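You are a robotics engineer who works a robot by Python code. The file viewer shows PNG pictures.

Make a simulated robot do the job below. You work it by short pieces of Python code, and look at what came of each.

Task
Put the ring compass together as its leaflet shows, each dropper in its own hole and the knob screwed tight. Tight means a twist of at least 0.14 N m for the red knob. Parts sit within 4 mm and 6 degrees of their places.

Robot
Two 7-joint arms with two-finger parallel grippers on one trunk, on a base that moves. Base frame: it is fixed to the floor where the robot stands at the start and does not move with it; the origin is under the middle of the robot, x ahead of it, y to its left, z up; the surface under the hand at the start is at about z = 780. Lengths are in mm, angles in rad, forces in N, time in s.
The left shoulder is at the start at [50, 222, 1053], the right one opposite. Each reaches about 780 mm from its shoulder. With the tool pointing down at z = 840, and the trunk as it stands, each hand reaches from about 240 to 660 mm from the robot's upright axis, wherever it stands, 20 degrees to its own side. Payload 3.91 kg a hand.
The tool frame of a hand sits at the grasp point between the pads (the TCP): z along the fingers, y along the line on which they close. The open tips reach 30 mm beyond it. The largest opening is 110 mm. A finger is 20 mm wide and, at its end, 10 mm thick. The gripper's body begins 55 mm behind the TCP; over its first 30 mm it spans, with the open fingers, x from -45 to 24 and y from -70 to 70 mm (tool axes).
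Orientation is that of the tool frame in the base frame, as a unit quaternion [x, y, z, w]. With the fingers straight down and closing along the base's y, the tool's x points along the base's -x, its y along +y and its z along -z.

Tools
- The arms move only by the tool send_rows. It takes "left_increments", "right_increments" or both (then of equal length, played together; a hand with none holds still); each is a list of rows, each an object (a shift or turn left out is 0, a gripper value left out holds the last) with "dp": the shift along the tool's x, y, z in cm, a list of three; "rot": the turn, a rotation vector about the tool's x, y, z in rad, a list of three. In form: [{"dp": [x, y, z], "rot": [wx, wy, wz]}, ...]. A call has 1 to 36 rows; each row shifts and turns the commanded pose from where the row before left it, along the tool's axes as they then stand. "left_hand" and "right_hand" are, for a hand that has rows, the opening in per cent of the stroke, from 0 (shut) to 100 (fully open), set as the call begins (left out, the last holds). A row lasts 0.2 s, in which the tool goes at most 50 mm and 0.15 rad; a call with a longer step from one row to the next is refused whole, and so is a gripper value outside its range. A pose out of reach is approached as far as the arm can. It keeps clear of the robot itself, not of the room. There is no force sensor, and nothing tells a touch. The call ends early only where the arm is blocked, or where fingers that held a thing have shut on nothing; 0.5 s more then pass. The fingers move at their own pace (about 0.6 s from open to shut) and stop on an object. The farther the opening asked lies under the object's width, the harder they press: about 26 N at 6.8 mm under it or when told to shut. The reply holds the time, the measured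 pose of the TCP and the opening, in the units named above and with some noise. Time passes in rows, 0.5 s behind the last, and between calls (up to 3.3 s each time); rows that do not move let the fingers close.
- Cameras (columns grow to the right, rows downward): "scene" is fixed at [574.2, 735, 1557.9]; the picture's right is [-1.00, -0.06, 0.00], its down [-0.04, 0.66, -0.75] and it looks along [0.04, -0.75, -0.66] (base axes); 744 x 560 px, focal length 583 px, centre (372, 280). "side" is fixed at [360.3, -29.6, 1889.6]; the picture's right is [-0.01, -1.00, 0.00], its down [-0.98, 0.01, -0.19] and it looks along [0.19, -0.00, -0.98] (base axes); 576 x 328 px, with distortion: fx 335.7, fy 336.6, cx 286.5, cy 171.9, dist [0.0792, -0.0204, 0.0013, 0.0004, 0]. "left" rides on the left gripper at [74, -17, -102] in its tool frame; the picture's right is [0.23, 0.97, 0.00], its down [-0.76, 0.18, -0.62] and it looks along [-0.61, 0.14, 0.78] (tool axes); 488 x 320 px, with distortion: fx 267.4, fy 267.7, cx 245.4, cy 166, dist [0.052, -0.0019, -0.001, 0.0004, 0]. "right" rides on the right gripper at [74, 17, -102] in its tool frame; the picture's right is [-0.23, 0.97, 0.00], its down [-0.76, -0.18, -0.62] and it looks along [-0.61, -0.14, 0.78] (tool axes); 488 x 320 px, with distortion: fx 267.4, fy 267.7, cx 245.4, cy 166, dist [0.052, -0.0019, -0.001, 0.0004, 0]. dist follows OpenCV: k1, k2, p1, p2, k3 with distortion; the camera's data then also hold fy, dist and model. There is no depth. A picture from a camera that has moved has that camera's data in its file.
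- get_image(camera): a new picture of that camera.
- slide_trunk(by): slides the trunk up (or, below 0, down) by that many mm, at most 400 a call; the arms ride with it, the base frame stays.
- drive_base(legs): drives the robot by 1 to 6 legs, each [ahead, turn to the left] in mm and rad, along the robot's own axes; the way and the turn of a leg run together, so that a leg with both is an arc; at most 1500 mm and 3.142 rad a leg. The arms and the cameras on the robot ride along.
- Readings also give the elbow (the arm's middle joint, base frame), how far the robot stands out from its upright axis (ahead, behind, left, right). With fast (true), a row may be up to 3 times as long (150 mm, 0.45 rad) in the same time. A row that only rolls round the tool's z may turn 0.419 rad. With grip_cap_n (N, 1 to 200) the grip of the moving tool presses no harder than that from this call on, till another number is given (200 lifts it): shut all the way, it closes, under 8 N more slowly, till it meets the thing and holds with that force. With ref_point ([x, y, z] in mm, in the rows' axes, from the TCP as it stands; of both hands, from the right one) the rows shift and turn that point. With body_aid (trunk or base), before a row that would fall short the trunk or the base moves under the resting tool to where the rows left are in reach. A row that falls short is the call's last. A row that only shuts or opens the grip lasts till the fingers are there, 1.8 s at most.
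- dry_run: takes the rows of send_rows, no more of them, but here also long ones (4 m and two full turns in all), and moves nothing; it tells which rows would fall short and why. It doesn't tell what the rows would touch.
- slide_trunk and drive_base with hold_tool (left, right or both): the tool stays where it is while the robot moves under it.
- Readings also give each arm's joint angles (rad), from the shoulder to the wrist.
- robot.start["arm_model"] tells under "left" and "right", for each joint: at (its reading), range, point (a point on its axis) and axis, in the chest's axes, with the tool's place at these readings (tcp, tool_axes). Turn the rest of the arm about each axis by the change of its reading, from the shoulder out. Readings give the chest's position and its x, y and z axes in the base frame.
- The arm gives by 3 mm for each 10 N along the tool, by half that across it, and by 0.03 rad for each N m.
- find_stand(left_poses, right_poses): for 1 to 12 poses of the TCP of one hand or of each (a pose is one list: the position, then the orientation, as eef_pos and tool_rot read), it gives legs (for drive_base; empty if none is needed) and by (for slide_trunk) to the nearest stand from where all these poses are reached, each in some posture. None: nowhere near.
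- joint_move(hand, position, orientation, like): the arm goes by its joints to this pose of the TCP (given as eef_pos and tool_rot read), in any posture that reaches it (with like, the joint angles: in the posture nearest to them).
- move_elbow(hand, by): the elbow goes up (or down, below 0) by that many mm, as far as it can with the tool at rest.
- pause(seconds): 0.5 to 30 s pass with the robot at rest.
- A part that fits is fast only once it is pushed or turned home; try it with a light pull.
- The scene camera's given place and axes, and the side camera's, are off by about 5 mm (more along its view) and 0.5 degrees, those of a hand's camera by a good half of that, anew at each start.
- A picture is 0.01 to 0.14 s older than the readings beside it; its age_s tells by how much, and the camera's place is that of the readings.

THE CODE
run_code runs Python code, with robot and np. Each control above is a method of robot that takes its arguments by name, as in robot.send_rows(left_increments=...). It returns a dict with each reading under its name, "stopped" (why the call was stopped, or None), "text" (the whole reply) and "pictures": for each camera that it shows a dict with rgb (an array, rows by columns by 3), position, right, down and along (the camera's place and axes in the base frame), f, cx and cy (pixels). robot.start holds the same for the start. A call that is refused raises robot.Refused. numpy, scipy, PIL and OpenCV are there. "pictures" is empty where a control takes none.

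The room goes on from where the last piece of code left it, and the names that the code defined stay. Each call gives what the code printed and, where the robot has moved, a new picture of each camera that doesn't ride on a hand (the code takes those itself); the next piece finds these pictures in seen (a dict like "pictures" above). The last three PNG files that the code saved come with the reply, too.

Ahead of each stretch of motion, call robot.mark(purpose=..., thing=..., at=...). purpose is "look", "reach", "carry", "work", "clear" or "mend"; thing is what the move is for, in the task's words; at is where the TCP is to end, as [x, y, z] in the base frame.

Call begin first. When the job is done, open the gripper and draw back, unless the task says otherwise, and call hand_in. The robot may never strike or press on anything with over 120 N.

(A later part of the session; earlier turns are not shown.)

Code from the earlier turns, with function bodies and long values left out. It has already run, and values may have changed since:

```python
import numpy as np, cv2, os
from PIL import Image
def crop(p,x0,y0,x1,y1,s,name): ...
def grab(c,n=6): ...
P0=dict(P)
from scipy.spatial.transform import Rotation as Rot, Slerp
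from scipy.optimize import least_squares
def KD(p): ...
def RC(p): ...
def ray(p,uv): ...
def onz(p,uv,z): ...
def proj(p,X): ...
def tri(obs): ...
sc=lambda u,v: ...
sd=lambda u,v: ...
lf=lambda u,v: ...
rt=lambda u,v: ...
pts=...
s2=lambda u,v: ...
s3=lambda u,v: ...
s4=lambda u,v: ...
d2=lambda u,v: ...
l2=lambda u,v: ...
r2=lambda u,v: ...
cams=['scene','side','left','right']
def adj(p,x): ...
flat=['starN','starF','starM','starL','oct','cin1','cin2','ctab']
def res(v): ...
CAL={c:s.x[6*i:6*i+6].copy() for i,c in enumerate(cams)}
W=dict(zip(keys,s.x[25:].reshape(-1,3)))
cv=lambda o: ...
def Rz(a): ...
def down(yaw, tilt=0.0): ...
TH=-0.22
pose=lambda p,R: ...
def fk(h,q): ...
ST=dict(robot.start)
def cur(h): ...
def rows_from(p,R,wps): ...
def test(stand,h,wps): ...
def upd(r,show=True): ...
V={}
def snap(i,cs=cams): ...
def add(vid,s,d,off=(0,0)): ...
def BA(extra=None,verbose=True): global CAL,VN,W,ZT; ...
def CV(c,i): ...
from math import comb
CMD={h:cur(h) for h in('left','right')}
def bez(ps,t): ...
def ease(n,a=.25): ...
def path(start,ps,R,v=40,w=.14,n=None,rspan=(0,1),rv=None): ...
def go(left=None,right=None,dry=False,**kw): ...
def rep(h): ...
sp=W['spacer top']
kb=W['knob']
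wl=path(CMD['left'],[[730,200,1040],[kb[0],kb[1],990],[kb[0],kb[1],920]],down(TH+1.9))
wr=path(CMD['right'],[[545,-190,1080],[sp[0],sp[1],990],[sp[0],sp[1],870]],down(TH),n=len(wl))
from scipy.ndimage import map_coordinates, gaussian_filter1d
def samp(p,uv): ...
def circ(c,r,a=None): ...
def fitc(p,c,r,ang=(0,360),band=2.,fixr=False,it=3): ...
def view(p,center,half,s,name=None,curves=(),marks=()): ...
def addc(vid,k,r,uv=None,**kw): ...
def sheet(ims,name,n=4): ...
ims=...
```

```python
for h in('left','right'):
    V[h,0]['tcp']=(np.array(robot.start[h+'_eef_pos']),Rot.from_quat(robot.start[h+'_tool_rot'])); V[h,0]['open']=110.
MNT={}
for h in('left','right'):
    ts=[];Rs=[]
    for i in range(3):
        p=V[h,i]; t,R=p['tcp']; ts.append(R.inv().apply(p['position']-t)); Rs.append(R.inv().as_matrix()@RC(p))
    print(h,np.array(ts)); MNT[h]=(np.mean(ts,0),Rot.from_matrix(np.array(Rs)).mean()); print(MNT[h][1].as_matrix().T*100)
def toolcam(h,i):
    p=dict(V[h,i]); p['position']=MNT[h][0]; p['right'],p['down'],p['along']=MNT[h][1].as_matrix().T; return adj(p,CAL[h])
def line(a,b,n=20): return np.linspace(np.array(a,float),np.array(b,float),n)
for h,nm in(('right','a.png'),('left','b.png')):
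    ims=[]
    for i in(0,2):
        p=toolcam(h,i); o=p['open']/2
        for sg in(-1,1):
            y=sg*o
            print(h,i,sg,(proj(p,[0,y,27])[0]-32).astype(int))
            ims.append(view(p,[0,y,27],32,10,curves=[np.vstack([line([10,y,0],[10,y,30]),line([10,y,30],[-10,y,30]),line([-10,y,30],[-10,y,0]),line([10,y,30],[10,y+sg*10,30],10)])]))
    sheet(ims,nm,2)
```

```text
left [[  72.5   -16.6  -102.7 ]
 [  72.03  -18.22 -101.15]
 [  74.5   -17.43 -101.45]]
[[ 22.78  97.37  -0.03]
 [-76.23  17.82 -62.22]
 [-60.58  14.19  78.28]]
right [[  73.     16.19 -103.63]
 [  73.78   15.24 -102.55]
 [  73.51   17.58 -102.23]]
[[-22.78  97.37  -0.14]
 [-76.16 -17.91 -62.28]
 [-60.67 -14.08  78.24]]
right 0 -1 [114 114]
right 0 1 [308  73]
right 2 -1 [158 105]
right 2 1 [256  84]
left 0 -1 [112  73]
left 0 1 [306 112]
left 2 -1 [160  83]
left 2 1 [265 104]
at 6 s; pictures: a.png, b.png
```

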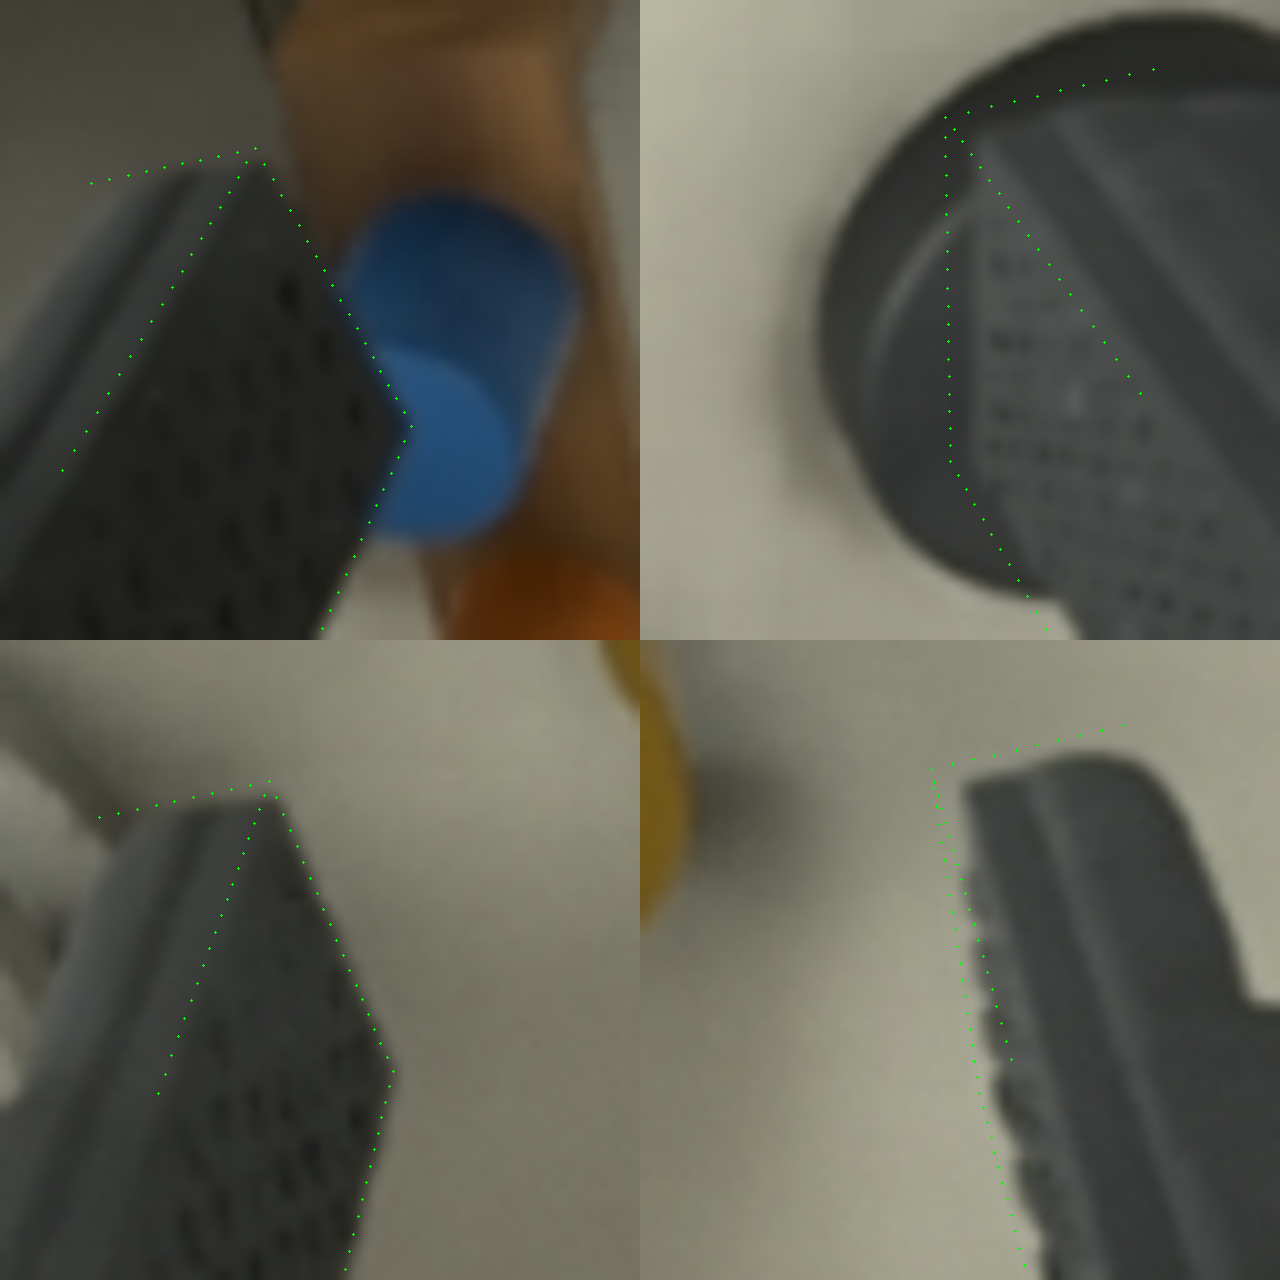

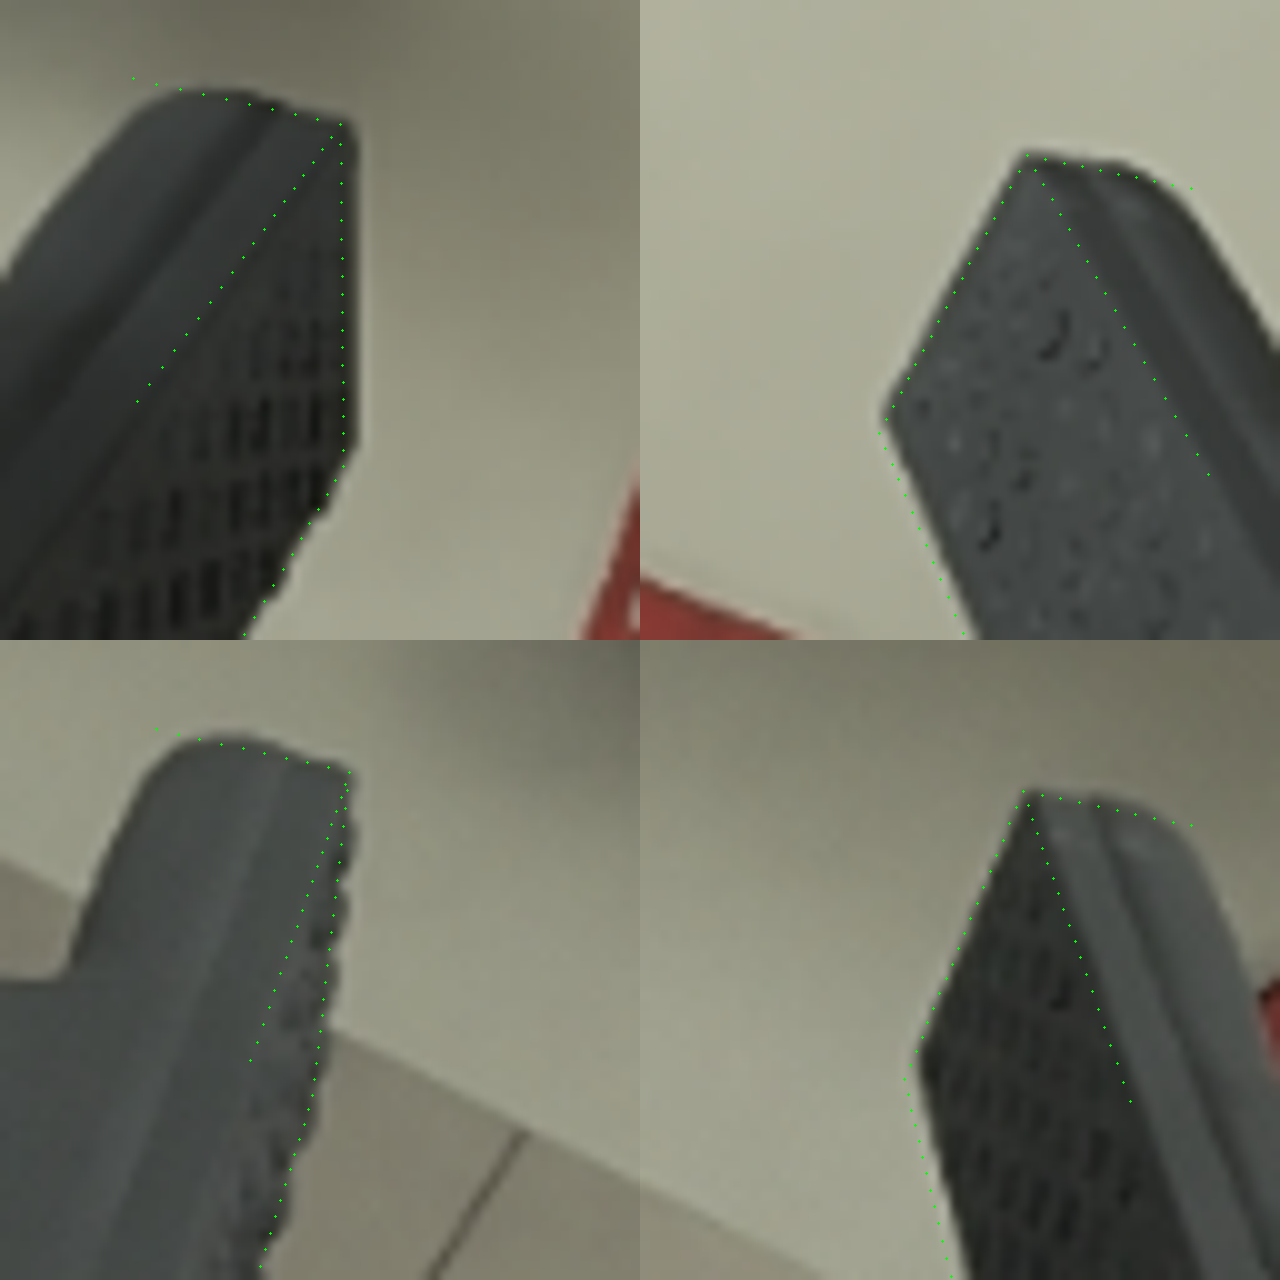

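```python
for h,sg in(('left',-1),('right',1)):
    al=np.array([-.6062,-sg*.1414,.7826]); al/=np.linalg.norm(al); ri=np.array([-sg*.1414,.6062,0]); ri/=np.linalg.norm(ri)
    MNT[h]=(np.array([73.7,sg*17.2,-102.2]),Rot.from_matrix(np.array([ri,np.cross(al,ri),al]).T))
def fuse(p):
    if 'raw' in p: return
    h=p['name']; p['raw']=(p['position'].copy(),RC(p)); t,R=p['tcp']
    R2=Rot.from_matrix(RC(p))*MNT[h][1].inv(); t2=p['position']-R2.apply(MNT[h][0])
    print('  ',p['id'],'cam-derived minus reading',t2-t,(R2*R.inv()).as_rotvec()*1000)
    Rm=Rot.concatenate([R,R2]).mean(); tm=(t+t2)/2; p['T']=(tm,Rm); p['Tc']=(t2,R2)
    p['position']=tm+Rm.apply(MNT[h][0]); p['right'],p['down'],p['along']=(Rm*MNT[h][1]).as_matrix().T
for h in('left','right'):
    for i in range(3): fuse(V[h,i])
def fkw(h,S=None):
    S=S or ST; t,R,_=fk(h,S[h+'_joint angles']); A=np.array(S['chest axes']).T
    return A@t+S['chest position'],Rot.from_matrix(A@R)
for h in('left','right'): print(h,fkw(h)[0],cur(h)[0],V[h,2]['Tc'][0],CMD[h][0])
FING=[] # hand, opening, side, near(+1)/far(-1), uv
def fg(h,o,sg,nf,org,px): FING.append((h,o,sg,nf,np.array(org)+np.array(px)%640/10))
fg('right',110,-1,1,(114,114),(262,160));fg('right',110,-1,-1,(114,114),(412,432));fg('right',110,1,1,(308,73),(975,128));fg('right',110,1,-1,(308,73),(974,462))
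fg('right',55.5,-1,1,(158,105),(278,794));fg('right',55.5,-1,-1,(158,105),(396,1074));fg('right',55.5,1,1,(256,84),(963,782))
fg('left',110,-1,1,(112,73),(357,124));fg('left',110,-1,-1,(112,73),(357,452));fg('left',110,1,1,(306,112),(1020,151));fg('left',110,1,-1,(306,112),(881,415))
fg('left',60.4,-1,1,(160,83),(355,770));fg('left',60.4,1,1,(265,104),(1025,791));fg('left',60.4,1,-1,(265,104),(914,1066))
def BA(extra=None,verbose=True):
    global W,CAL,VN,ZT
    keys=[k for k in pts if len(pts[k])>1]; X0=np.array([W[k] if k in W else tri(pts[k])[0] for k in keys])
    vids=sorted({o[0]['id'] for k in keys for o in pts[k]}); hv=[v for v in vids if v[0] in('left','right')]
    byv={v:[(i,o[1]) for i,k in enumerate(keys) for o in pts[k] if o[0]['id']==v] for v in vids}
    n0=28+6*len(hv)
    tc={}
    for h in MNT:
        p=dict(V[h,0]); p['position']=MNT[h][0]; p['right'],p['down'],p['along']=MNT[h][1].as_matrix().T; tc[h]=p
    cache={}
    def camf(v,x):
        c=x[6*cams.index(v[0]):][:6].copy()
        if v in hv: c=c+x[28+6*hv.index(v):][:6]
        k=(v,c.tobytes())
        if k not in cache: cache[k]=adj(V[v],c)
        return cache[k]
    def res(x):
        XX=x[n0:].reshape(-1,3); X=dict(zip(keys,XX)); r=[]
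        for h in tc:
            F=[f for f in FING if f[0]==h]
            r+=list(((proj(adj(tc[h],x[6*cams.index(h):][:6]),[[nf*(10+x[25]),sg*(o/2+x[26]),30+x[27]] for _,o,sg,nf,uv in F])-[f[4] for f in F])/.4).ravel())
        r+=list(x[25:28]/.4)
        for v in vids:
            ii=[a for a,b in byv[v]]; uv=np.array([b for a,b in byv[v]])
            r+=list(((proj(camf(v,x),XX[ii])-uv)/0.3).ravel())
        for i,c in enumerate(cams):
            s=1 if i<2 else .6
            r+=list(x[6*i:6*i+3]/(np.array([4,4,7])*s))+list(x[6*i+3:6*i+6]/(0.007*s))
        r+=list((x[28:n0].reshape(-1,6)/[.4,.4,.4,.001,.001,.001]).ravel())
        r+=[(X[k][2]-x[24]-1)/0.4 for k in flat]+[(x[24]-780)/5]
        r+=[(X[k][2]-X['h0'][2])/0.2 for k in ['h1','h2','h3','h_s1','h_s2']]
        r+=[(X[k][2]-X['blue'][2])/0.3 for k in ['orange','purple']]
        r+=list((X['pin top']-X['pin foot'])[:2]/0.2)
        if extra: r+=extra(X)
        return np.array(r)
    x0=np.r_[np.concatenate([CAL[c] for c in cams]),ZT,0,0,0,np.concatenate([VN.get(v,np.zeros(6)) for v in hv]),X0.ravel()]
    s=least_squares(res,x0,loss='soft_l1',f_scale=1.5,x_scale='jac',max_nfev=12)
    CAL={c:s.x[6*i:6*i+6].copy() for i,c in enumerate(cams)}; W.update(dict(zip(keys,s.x[n0:].reshape(-1,3)))); ZT=s.x[24]
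    VN={v:s.x[28+6*i:][:6] for i,v in enumerate(hv)}
    sd_=np.sqrt(np.diag(np.linalg.pinv(s.jac.T@s.jac)))[n0:].reshape(-1,3)
    print('cost',s.cost,len(s.fun)-len(s.x),'table',ZT,'fing',s.x[25:28],np.abs(s.fun[:2*len(FING)]).max()*.4); print(s.x[:24].reshape(4,6)*[1,1,1,1000,1000,1000])
    for v in vids:
        for i,uv in byv[v]:
            e=proj(camf(v,s.x),W[keys[i]])[0]-uv
            if np.linalg.norm(e)>0.9: print('  outlier',v,keys[i],e)
    if verbose:
        for k,e in zip(keys,sd_):
            if k not in flat: print(k,W[k],e)
add(('left',2),3,{'knob':(722,206)}); add(('left',1),3,{'knob':(1385,421)})
BA()
```

```text
('left', 0) cam-derived minus reading [1.33 0.56 0.59] [-0.24 -1.24 -0.22]
   ('left', 1) cam-derived minus reading [ 1.17 -1.25 -1.2 ] [-0.43  1.98  2.55]
   ('left', 2) cam-derived minus reading [ 0.18 -0.85 -0.76] [-0.79  1.58 -0.39]
   ('right', 0) cam-derived minus reading [ 0.92 -0.74  1.55] [ 2.87 -2.21 -0.34]
   ('right', 1) cam-derived minus reading [-0.57 -1.68  0.28] [ 2.3  -0.07 -0.54]
   ('right', 2) cam-derived minus reading [0.24 0.12 0.09] [-1.21 -0.16 -1.25]
left [857.69 325.57 917.88] [857.8 325.4 918.3] [857.98 324.55 917.54] [856.86 325.33 920.  ]
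right [ 570.05 -151.47  869.97] [ 568.9 -154.2  870.2] [ 569.14 -154.08  870.29] [ 569.83 -154.16  870.  ]
cost 44.355546770937195 147 table 778.3570069764277 fing [-0.29  0.59  0.05] 0.6453970116216965
[[-2.66 -3.04  3.06  4.39  0.85 -0.97]
 [ 0.3  -1.94  0.21  3.82 -2.5  -6.39]
 [-0.99  1.23 -4.05 -2.66 -0.67  3.65]
 [ 2.6  -0.14 -0.29 -0.65  3.25  4.43]]
  outlier ('right', 0) orange [-0.24  1.16]
pin top [496.39 -70.58 854.74] [0.54 0.63 1.17]
pin foot [496.4  -70.55 811.11] [0.55 0.63 1.26]
spacer top [ 572.56 -155.45  802.02] [0.53 0.42 0.97]
white top [ 572.95 -251.17  796.88] [0.58 0.53 1.01]
h_s2 [738.2  -38.96 792.44] [0.59 0.49 1.02]
h_s1 [729.69 -80.13 792.44] [0.59 0.49 1.02]
h0 [ 715.16 -150.5   792.44] [0.61 0.51 1.01]
h1 [ 700.38 -221.01  792.43] [0.66 0.66 1.02]
h2 [ 692.01 -262.29  792.46] [0.66 0.61 1.01]
h3 [ 683.55 -303.78  792.44] [0.75 0.64 1.02]
purple [ 596.83 -409.99  889.94] [0.8  0.8  1.31]
orange [ 528.26 -394.31  889.94] [0.69 0.71 1.31]
blue [ 459.62 -379.    890.  ] [0.58 0.67 1.31]
knob [861.46 326.96 794.22] [0.5  0.56 1.17]
at 6 s; pictures: none, as the robot has not moved
```

```python
NV=2
def snap(cs=cams):
    global NV
    NV+=1
    for c in cs:
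        p=dict(robot.get_image(camera=c)['pictures'][c]); p['name']=c; p['id']=(c,NV)
        if c in('left','right'): p['tcp']=cur(c); p['open']=ST[c+'_opening']; p['fk']=fkw(c); p['cmd']=CMD[c]; fuse(p)
        V[c,NV]=p
    print('view',NV); return NV
sp=W['spacer top']
robot.mark(purpose='reach',thing='brass spacer',at=[float(sp[0]),float(sp[1]),813.5])
go(right=path(CMD['right'],[[sp[0]+.5,sp[1],845],[sp[0]+.5,sp[1],813.5]],down(TH),v=20))
i=snap(['right'])
go(right=[CMD['right']],right_hand=0)
j=snap(['right','scene'])
crop(V['right',i],0,0,488,240,3,'a.png');crop(V['right',j],0,0,488,240,3,'b.png'); view(CV('scene',j),sp,50,10,'c.png')
```

```text
4 rows; stopped: None t 7.7 chest [226.7, -28.4, 1052.3]
  right [ 572.5 -155.   811.8] err [-0.56  0.45 -1.7 ] rot err mrad [ 5.52 -4.63 -2.42] open 55.8 q [1.728, 0.365, -1.916, 1.92, -1.532, 1.246, -1.642]
   ('right', 3) cam-derived minus reading [ 0.67 -0.92  0.29] [-0.69 -1.87 -2.56]
view 3
1 rows; stopped: None t 8.4 chest [226.7, -28.5, 1052.3]
  right [ 572.6 -155.1  811.6] err [-0.46  0.35 -1.9 ] rot err mrad [ 5.52 -4.63 -2.42] open 29.2 q [1.728, 0.365, -1.916, 1.92, -1.532, 1.244, -1.642]
   ('right', 4) cam-derived minus reading [ 0.7 -0.9  0.3] [-0.63 -2.06 -2.35]
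view 4
c.png origin 348 221 scale 10
at 8 s; pictures: scene, side, a.png, b.png, c.png
```

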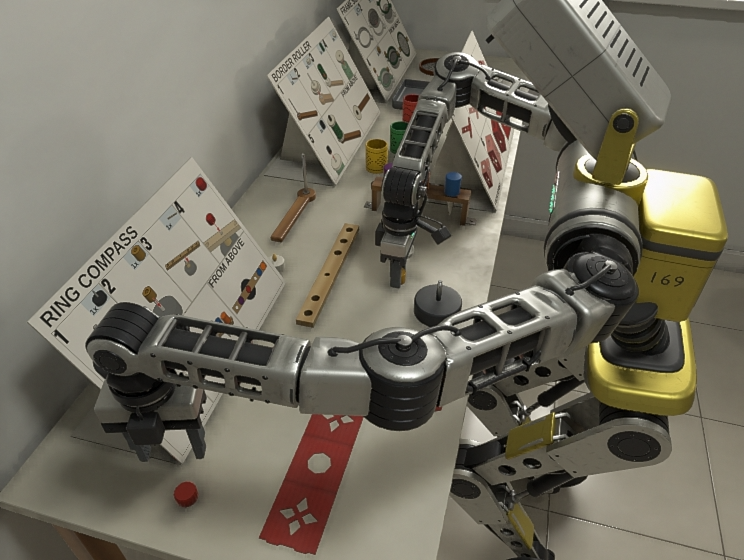

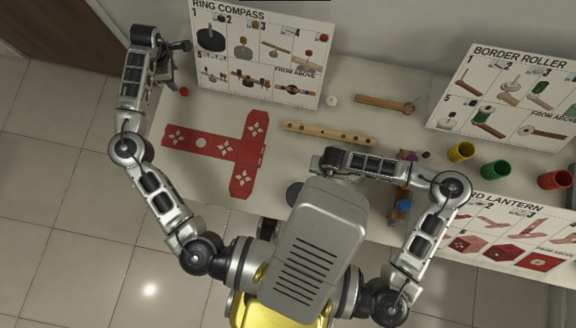

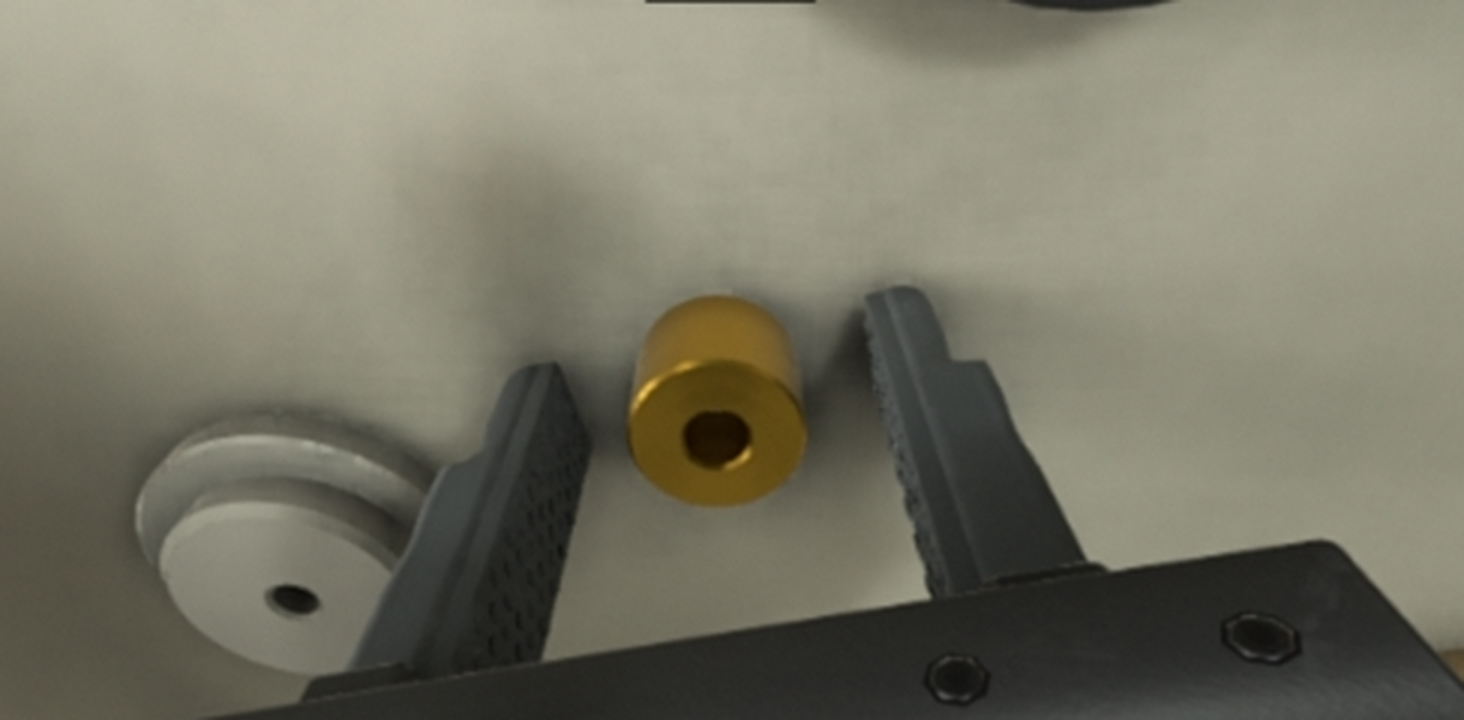

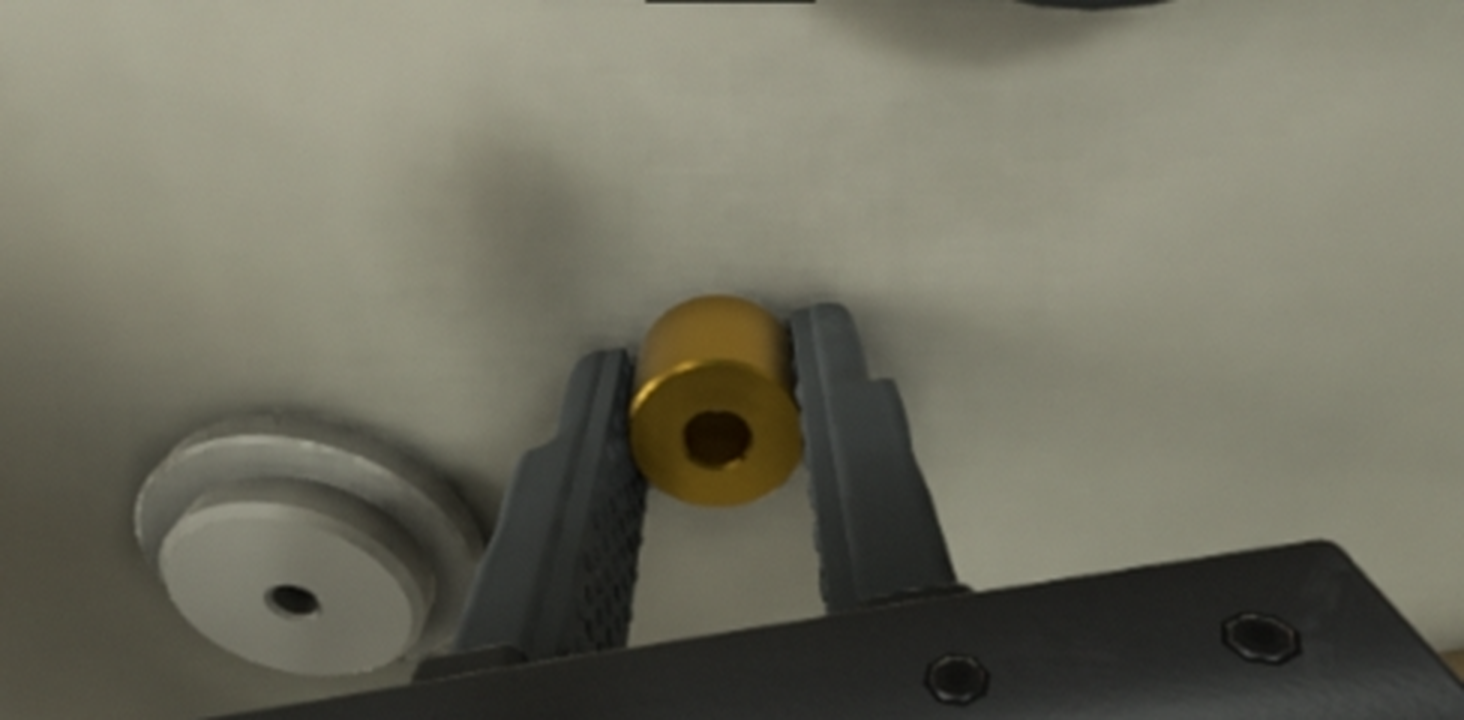

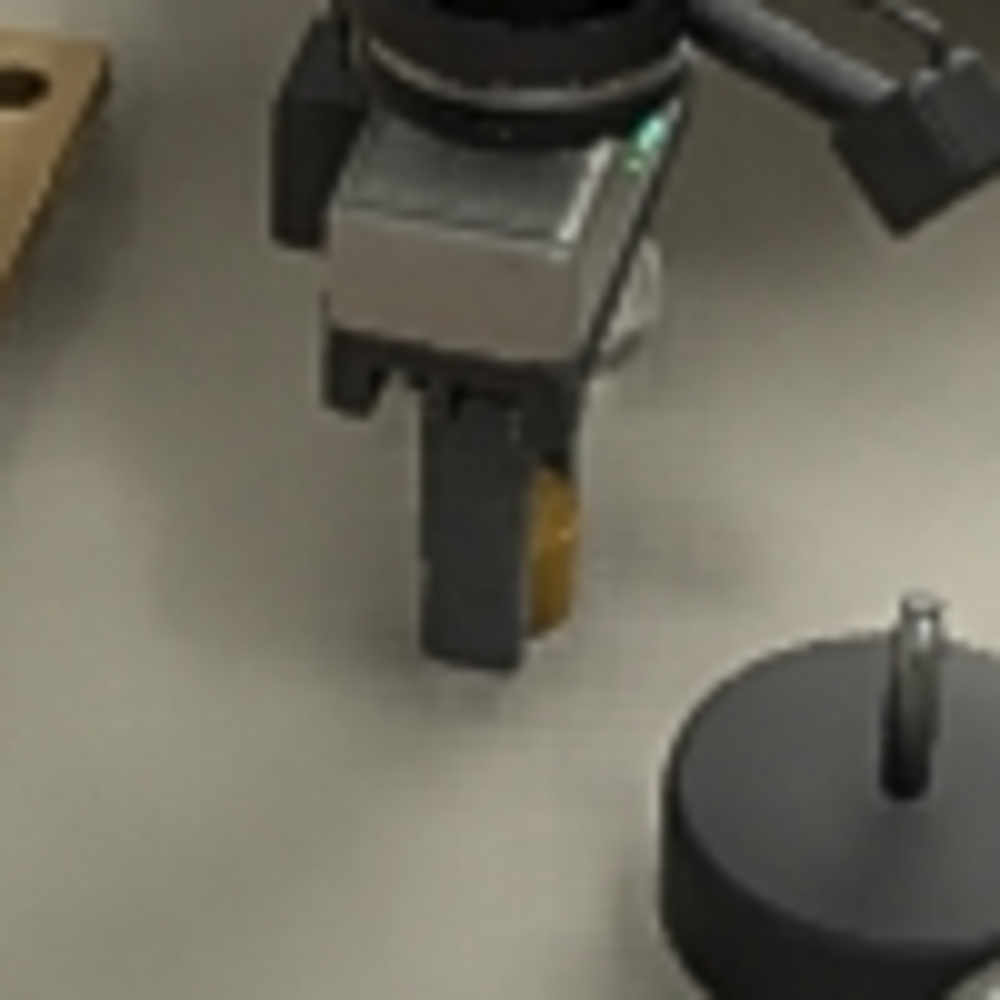

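```python
U=np.array([np.cos(TH),np.sin(TH),0]); N=np.array([-np.sin(TH),np.cos(TH),0]); Z=np.array([0,0,1.])
def atz(p,z): return np.array([p[0],p[1],z],float)
fl=lambda p:[float(a) for a in p]
pin=W['pin top']
robot.mark(purpose='carry',thing='brass spacer',at=fl(atz(pin,845)))
tg=atz(pin+19*U-10*N,906)
go(right=path(CMD['right'],[atz(sp,890),atz(sp,925),atz(tg+15*U-12*N,920),tg],down(TH),v=32))
k=snap(['right','scene'])
ims=[addc(('right',3),'spacer top',15),addc(('right',3),'white top',4.2)]
sheet(ims,'b.png',2)
crop(V['right',k],0,0,488,240,3,'a.png'); view(CV('right',k),pin,30,16,'c.png',curves=[circ(pin,3.7)])
```

```text
8 rows; stopped: None t 10.4 chest [226.8, -28.4, 1052.1]
  right [512.1 -83.1 905.5] err [-0.65  1.38 -0.5 ] rot err mrad [ 5.52 -4.63 -2.42] open 29.2 q [1.92, 0.208, -1.719, 2.04, -1.299, 1.353, -1.388]
   ('right', 5) cam-derived minus reading [ 0.36 -0.95  0.49] [-3.59 -0.52 -1.69]
view 5
('right', 3) spacer top [ 573.83 -155.82  802.02] 14.64 0.17
('right', 3) white top [ 573.87 -251.85  796.88] 4.24 0.1
c.png origin 217 45 scale 16
at 10 s; pictures: scene, side, b.png, a.png, c.png
```

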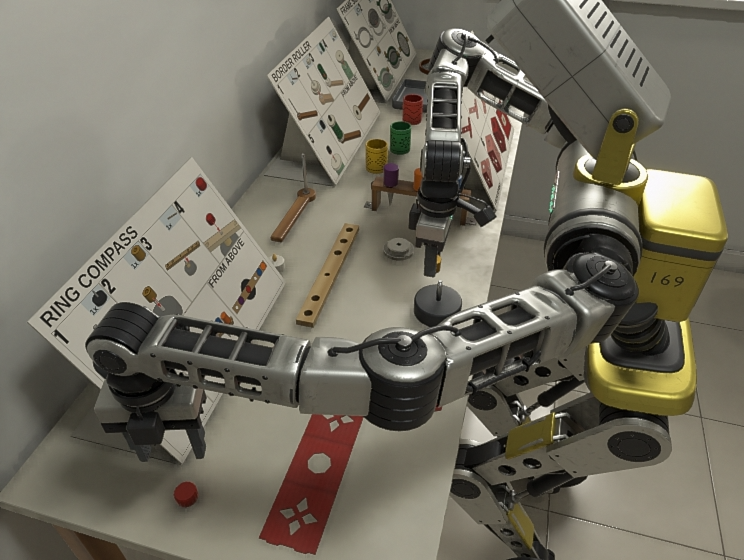

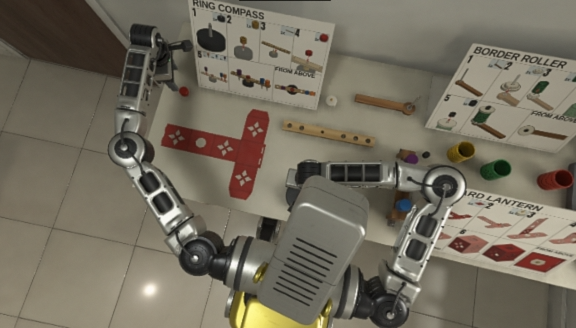

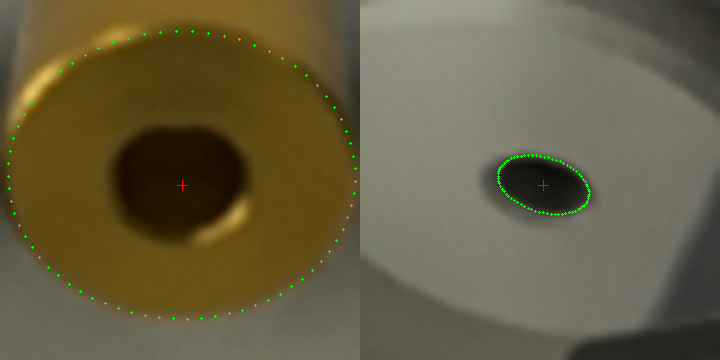

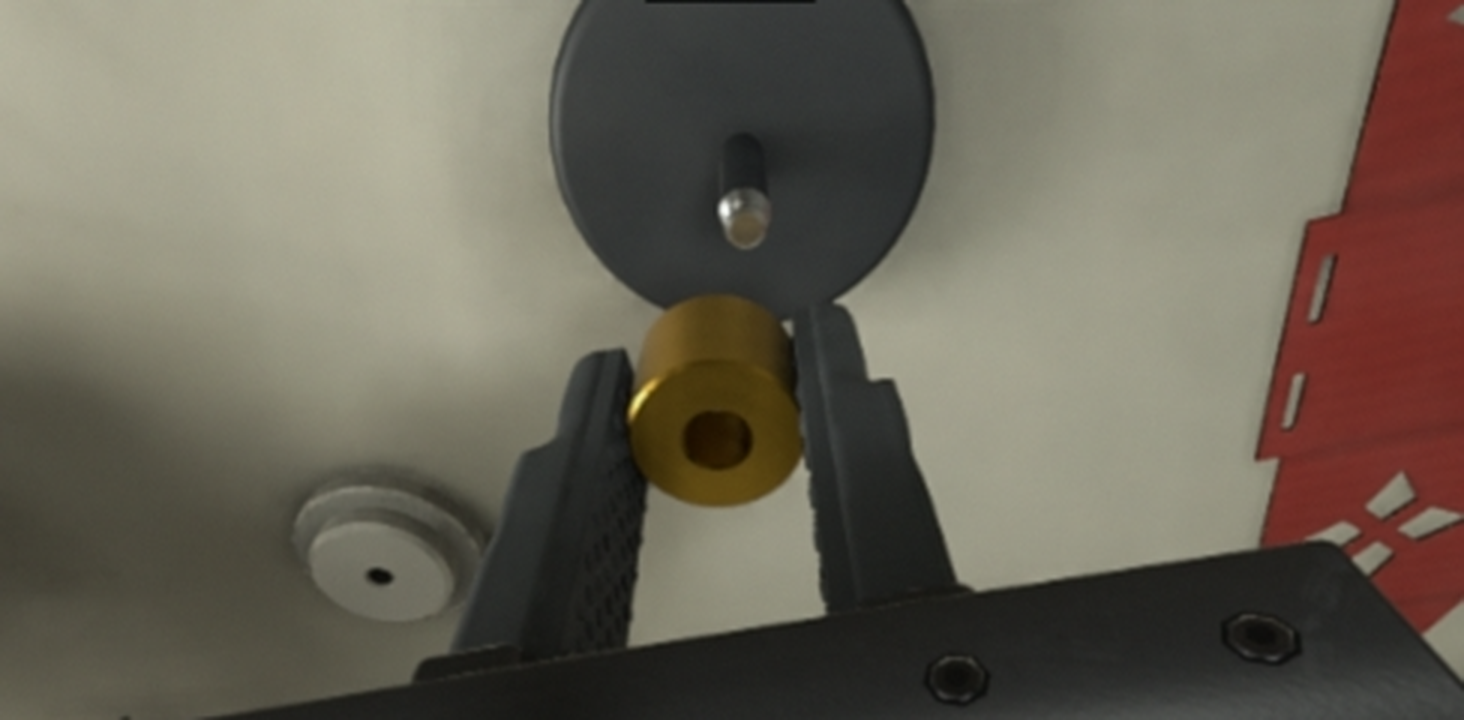

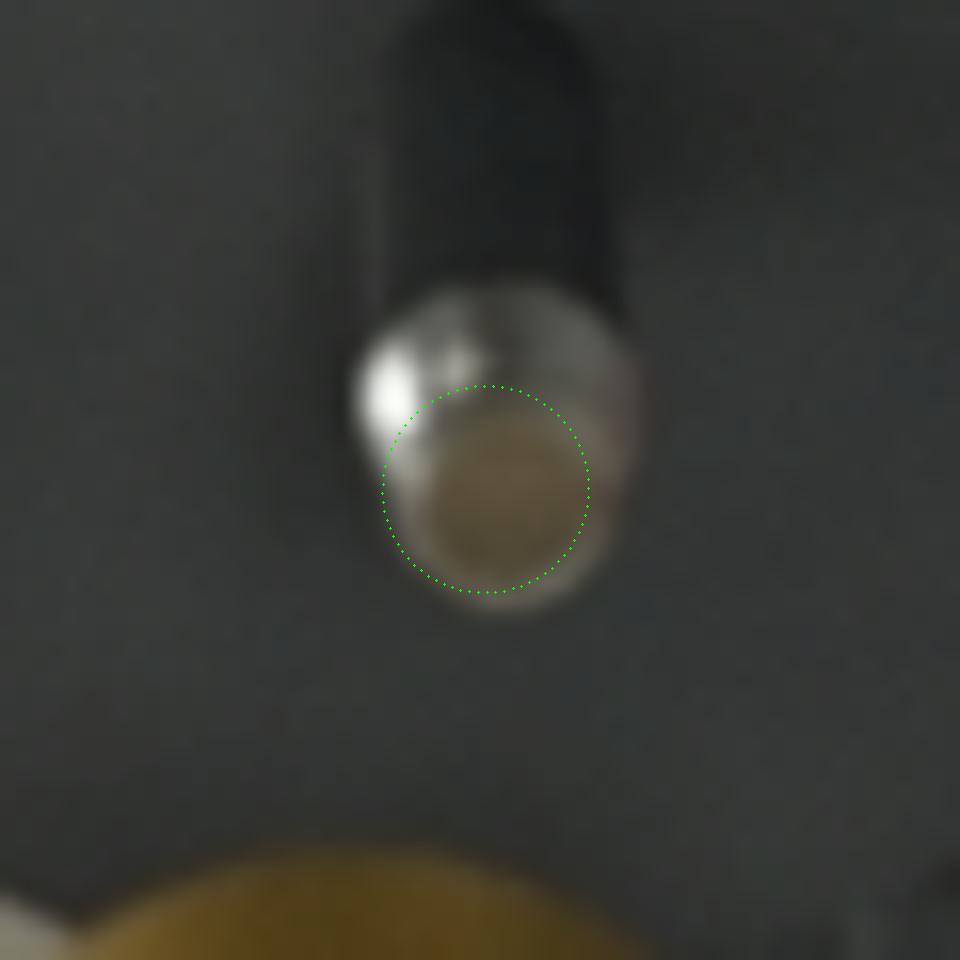

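```python
add(('right',5),16,{'pin top':(509,500)},(217,45)); add(('right',5),3,{'ctab':(1308,222)})
ims=[addc(('right',5),'white top',4.2)]
add(('right',3),3,{'white top':(293,600)})
p=CV('right',5); c,r,e=fitc(p,W['pin foot']-[0,0,1.5],47,ang=(-95,-45,20,75)); print(c,r,e)
view(p,c,75,7,'a.png',curves=[circ(c,r),circ(atz(c,811),5)])
p=CV('left',0); c,r,e=fitc(p,W['pin foot']-[0,0,1.5],47,ang=(-130,15)); print(c,r,e)
p=CV('scene',0); c,r,e=fitc(p,W['pin foot']-[0,0,1.5],47,ang=(-180,-110,-80,-10)); print(c,r,e)
BA()
def intool(i,h='right'):
    p=CV(h,i); tc=toolcam(h,i); R=Rot.from_matrix(RC(p)@RC(tc).T); return p['position']-R.apply(tc['position']),R
t,R=intool(3); so=R.inv().apply(W['spacer top']-t); print('spacer top in tool',so,t)
print(fitc(toolcam('right',5),so,14.7),fitc(toolcam('right',5),so,5.7),fitc(toolcam('right',3),so,14.7))
print(intool(5)[0],CMD['right'][0])
```

```text
('right', 5) white top [ 572.94 -250.84  796.88] 4.1 0.1
[494.27 -71.02 809.61] 46.60278544914621 0.1632360976807945
a.png origin 169 -25 scale 7
[496.04 -69.85 809.61] 44.28052676684805 0.07348092182587607
[497.86 -71.06 809.61] 44.93499970079757 0.14236099473910357
cost 48.210711492539396 157 table 779.0010862715023 fing [-0.28  0.59  0.05] 0.5861948487811901
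[[-2.95 -3.19  3.38  4.52  0.92 -0.77]
 [ 0.08 -2.17  0.32  3.92 -2.47 -6.24]
 [-0.99  1.08 -4.14 -3.74 -0.62  3.45]
 [ 2.46 -0.37 -0.24 -2.1   4.11  4.52]]
  outlier ('right', 0) orange [-0.22  1.2 ]
pin top [496.72 -70.33 855.4 ] [0.44 0.39 1.05]
pin foot [496.72 -70.31 811.73] [0.46 0.42 1.14]
spacer top [ 572.86 -155.29  802.59] [0.48 0.33 0.9 ]
white top [ 573.   -250.98  797.41] [0.48 0.47 0.86]
h_s2 [738.32 -38.82 793.04] [0.57 0.45 0.96]
h_s1 [729.81 -79.95 793.05] [0.56 0.43 0.96]
h0 [ 715.3  -150.27  793.04] [0.57 0.46 0.95]
h1 [ 700.54 -220.69  793.04] [0.62 0.6  0.97]
h2 [ 692.2  -261.95  793.06] [0.62 0.55 0.95]
h3 [ 683.72 -303.46  793.04] [0.71 0.58 0.96]
purple [ 596.97 -409.62  890.4 ] [0.76 0.77 1.24]
orange [ 528.44 -393.97  890.39] [0.65 0.68 1.25]
blue [ 459.87 -378.67  890.45] [0.54 0.65 1.24]
knob [861.47 326.84 794.88] [0.5  0.54 1.1 ]
spacer top in tool [-0.18 -0.06  8.91] [ 572.65 -155.23  811.5 ]
(array([ 0.19, -0.08,  8.91]), np.float64(14.867640261571808), np.float64(0.10164404579312958)) (array([-0.37, -0.21,  8.91]), np.float64(6.058173522763163), np.float64(0.0744837214042593)) (array([0.06, 0.03, 8.91]), np.float64(14.745041977096516), np.float64(0.18905569045964654))
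[512.23 -83.98 905.71] [512.75 -84.48 906.  ]
at 10 s; pictures: a.png
```

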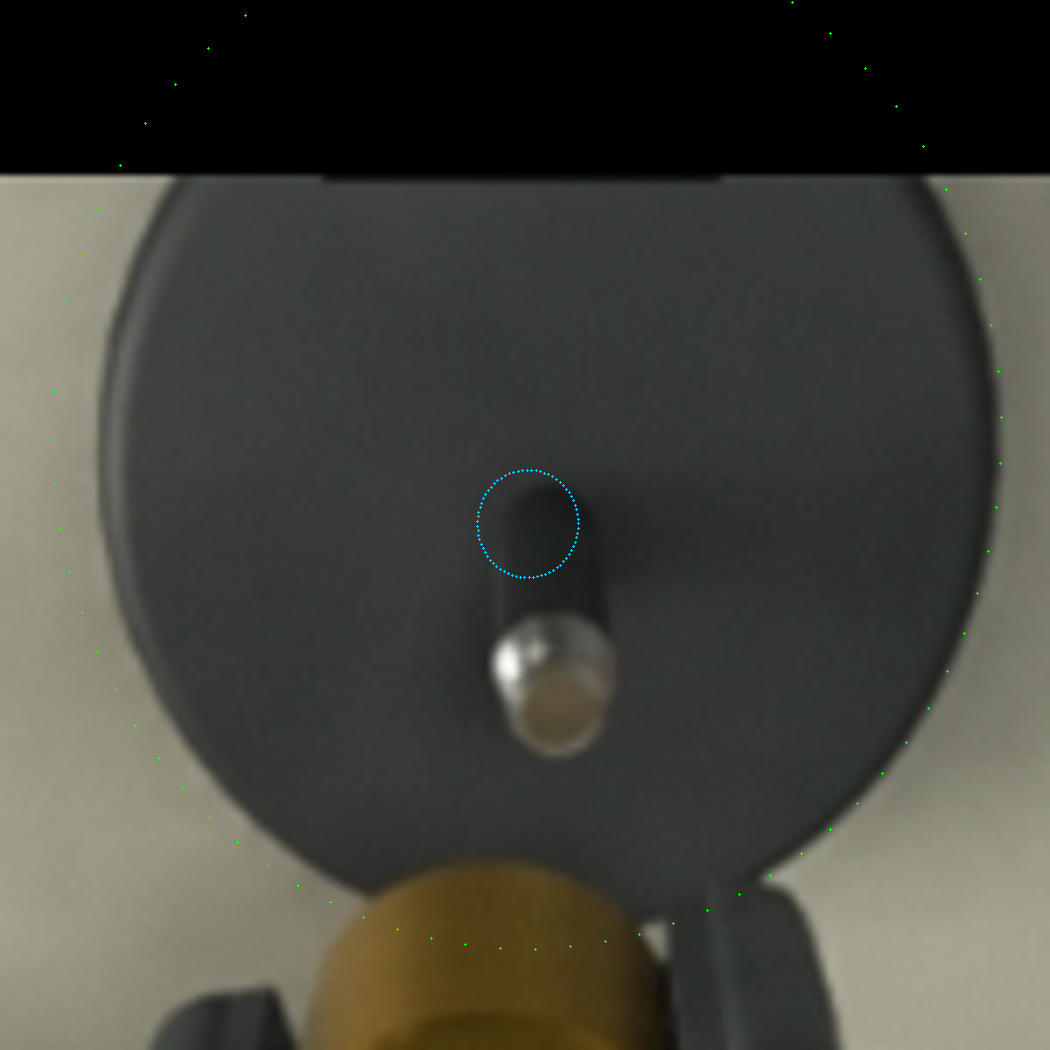

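```python
pin=W['pin top']; pc=pin+[.5,-.4,0]
w=path(CMD['right'],[atz(pc,904),atz(pc,900),atz(pc,892)],down(TH),v=12)
w+=[(atz(pc,z),down(TH)) for z in (889,885,880)]
go(right=w)
k=snap(['right','scene'])
p=CV('right',k); print(fitc(p,W['pin foot']-[0,0,2],44.5,ang=(-110,-80,60,80)))
print(fitc(toolcam('right',k),so,14.7))
crop(V['right',k],0,0,488,240,3,'a.png'); view(CV('scene',k),pin,50,10,'b.png')
```

```text
7 rows; stopped: None t 12.0 chest [226.8, -28.5, 1052.0]
  right [496.9 -69.  880.3] err [-0.32  1.73  0.3 ] rot err mrad [ 3.76 -2.43 -2.42] open 29.2 q [1.885, 0.152, -1.756, 2.075, -1.361, 1.304, -1.299]
   ('right', 6) cam-derived minus reading [-0.29 -3.82  1.55] [-1.19 -2.41  0.75]
view 6
(array([495.83, -70.16, 809.73]), np.float64(44.490266939690734), np.float64(0.040467927944966675))
(array([ 0.17, -0.09,  8.91]), np.float64(14.852332074049682), np.float64(0.12516187352002373))
b.png origin 390 231 scale 10
at 12 s; pictures: scene, side, a.png, b.png
```

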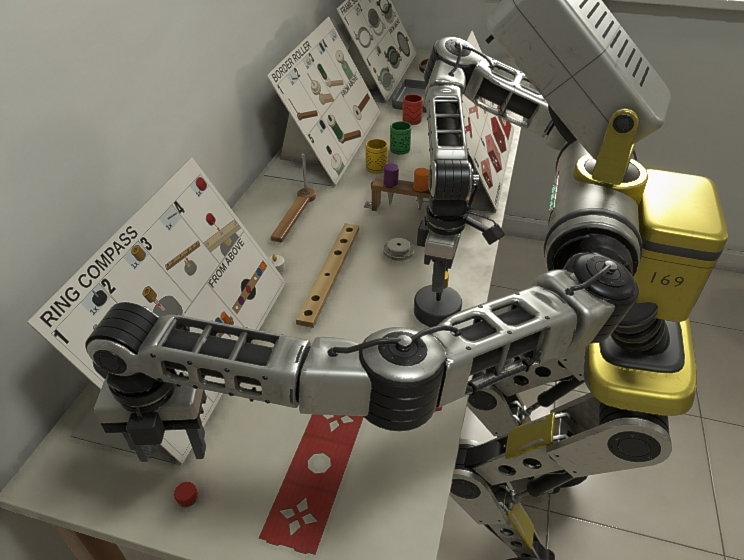

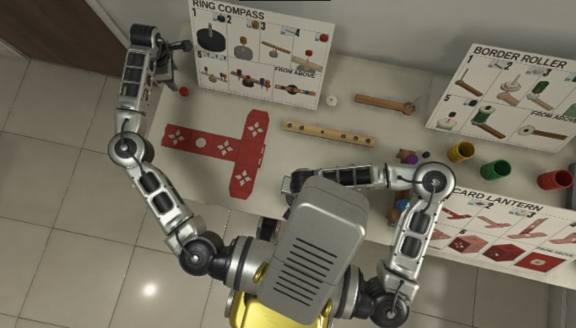

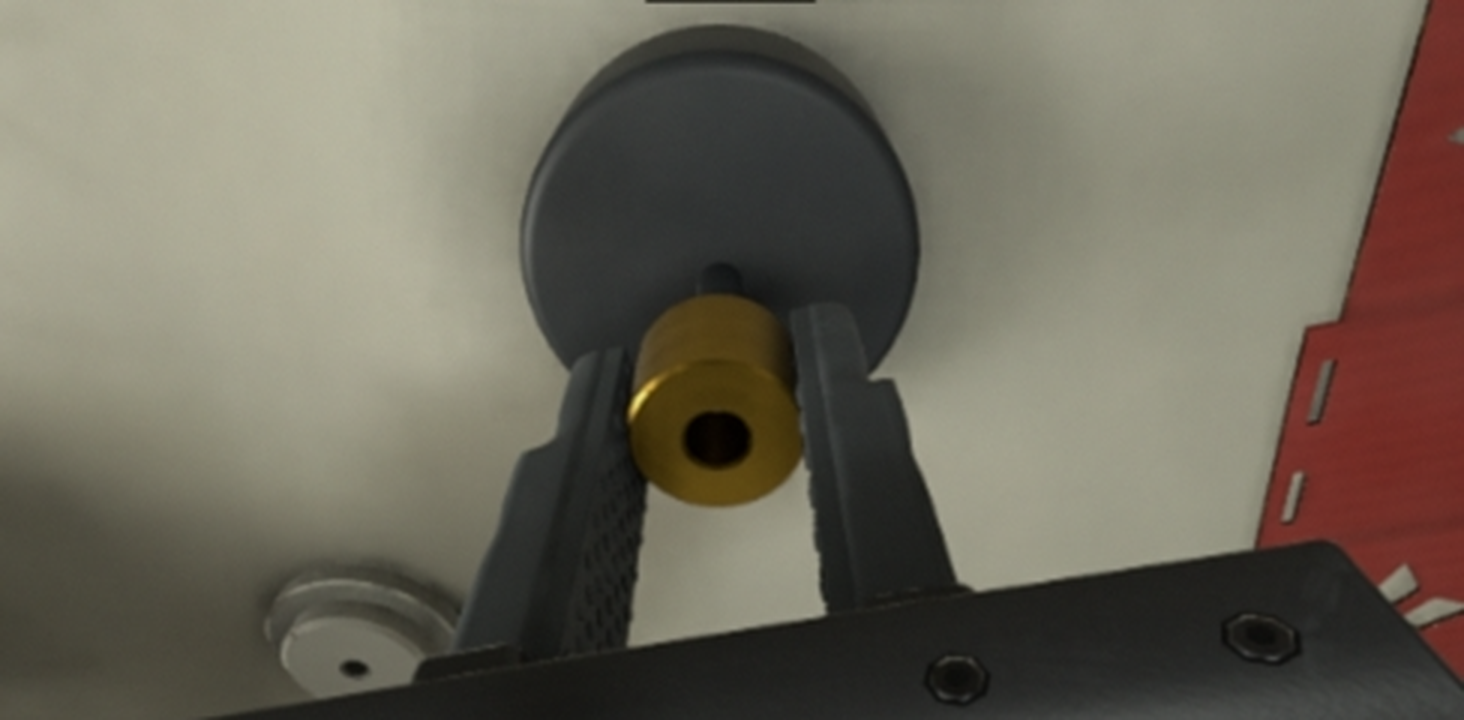

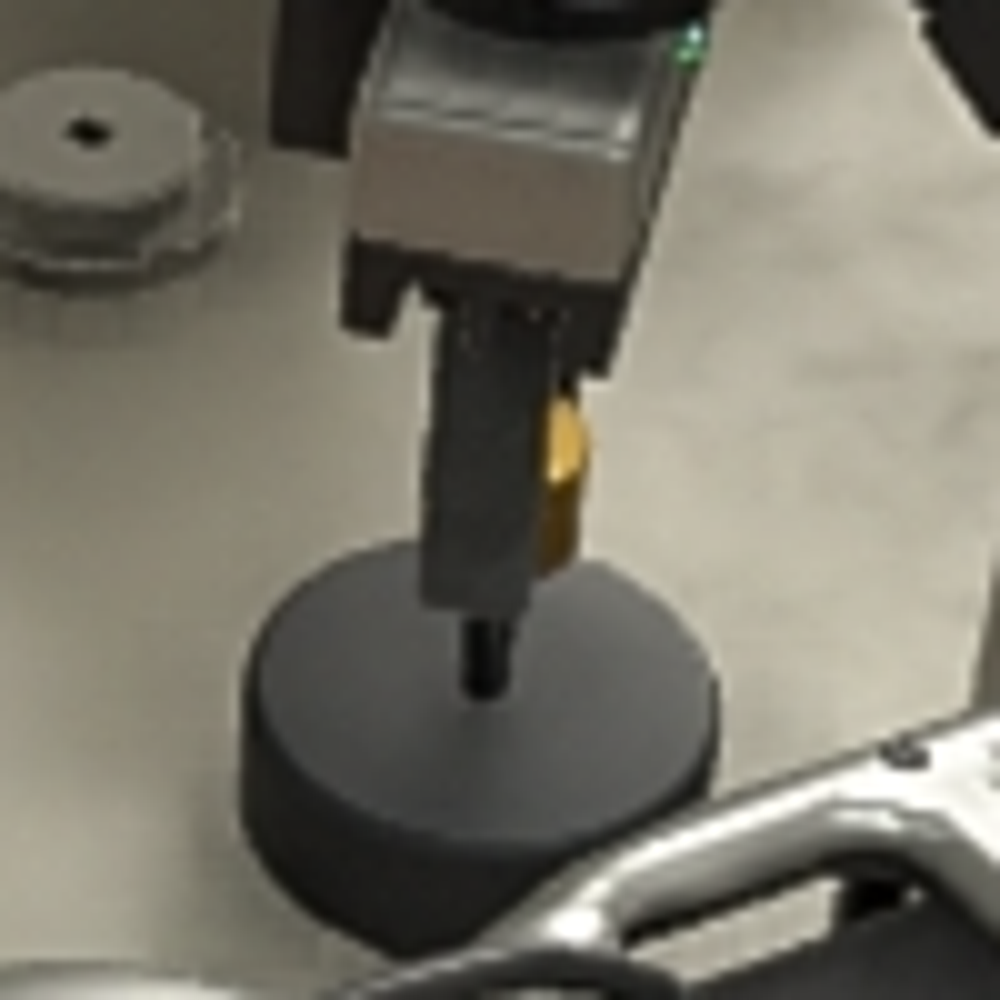

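```python
pc=pc+[-.4,.2,0]
go(right=path(CMD['right'],[atz(pc,870),atz(pc,843.5)],down(TH),v=10))
k=snap(['right','scene'])
p=CV('right',k); print(fitc(p,W['pin foot']-[0,0,2],44.5,ang=(-110,-80,60,80)),V['right',k]['fk'][0],V['right',6]['fk'][0],V['right',5]['fk'][0])
print(fitc(toolcam('right',k),so,14.7))
crop(V['right',k],0,0,488,240,3,'a.png'); view(p,pin,40,12,'b.png',curves=[circ(pin,3.7)])
```

```text
5 rows; stopped: None t 13.3 chest [227.8, -29.9, 1051.5]
  right [496.7 -70.1 842.6] err [-0.12  0.43 -0.9 ] rot err mrad [ 7.29 -6.84 -2.42] open 29.2 q [1.838, 0.127, -1.847, 2.08, -1.456, 1.229, -1.267]
   ('right', 7) cam-derived minus reading [-0.32 -0.23  0.07] [-0.58 -0.27 -1.13]
view 7
(array([495.99, -69.29, 809.73]), np.float64(44.02087163564073), np.float64(0.054834405465229)) [497.26 -71.64 842.31] [496.74 -70.23 879.34] [512.57 -83.1  904.42]
(array([ 0.04, -0.15,  8.91]), np.float64(15.146623736100619), np.float64(0.1079177626029626))
b.png origin 198 134 scale 12
at 13 s; pictures: scene, side, a.png, b.png
```

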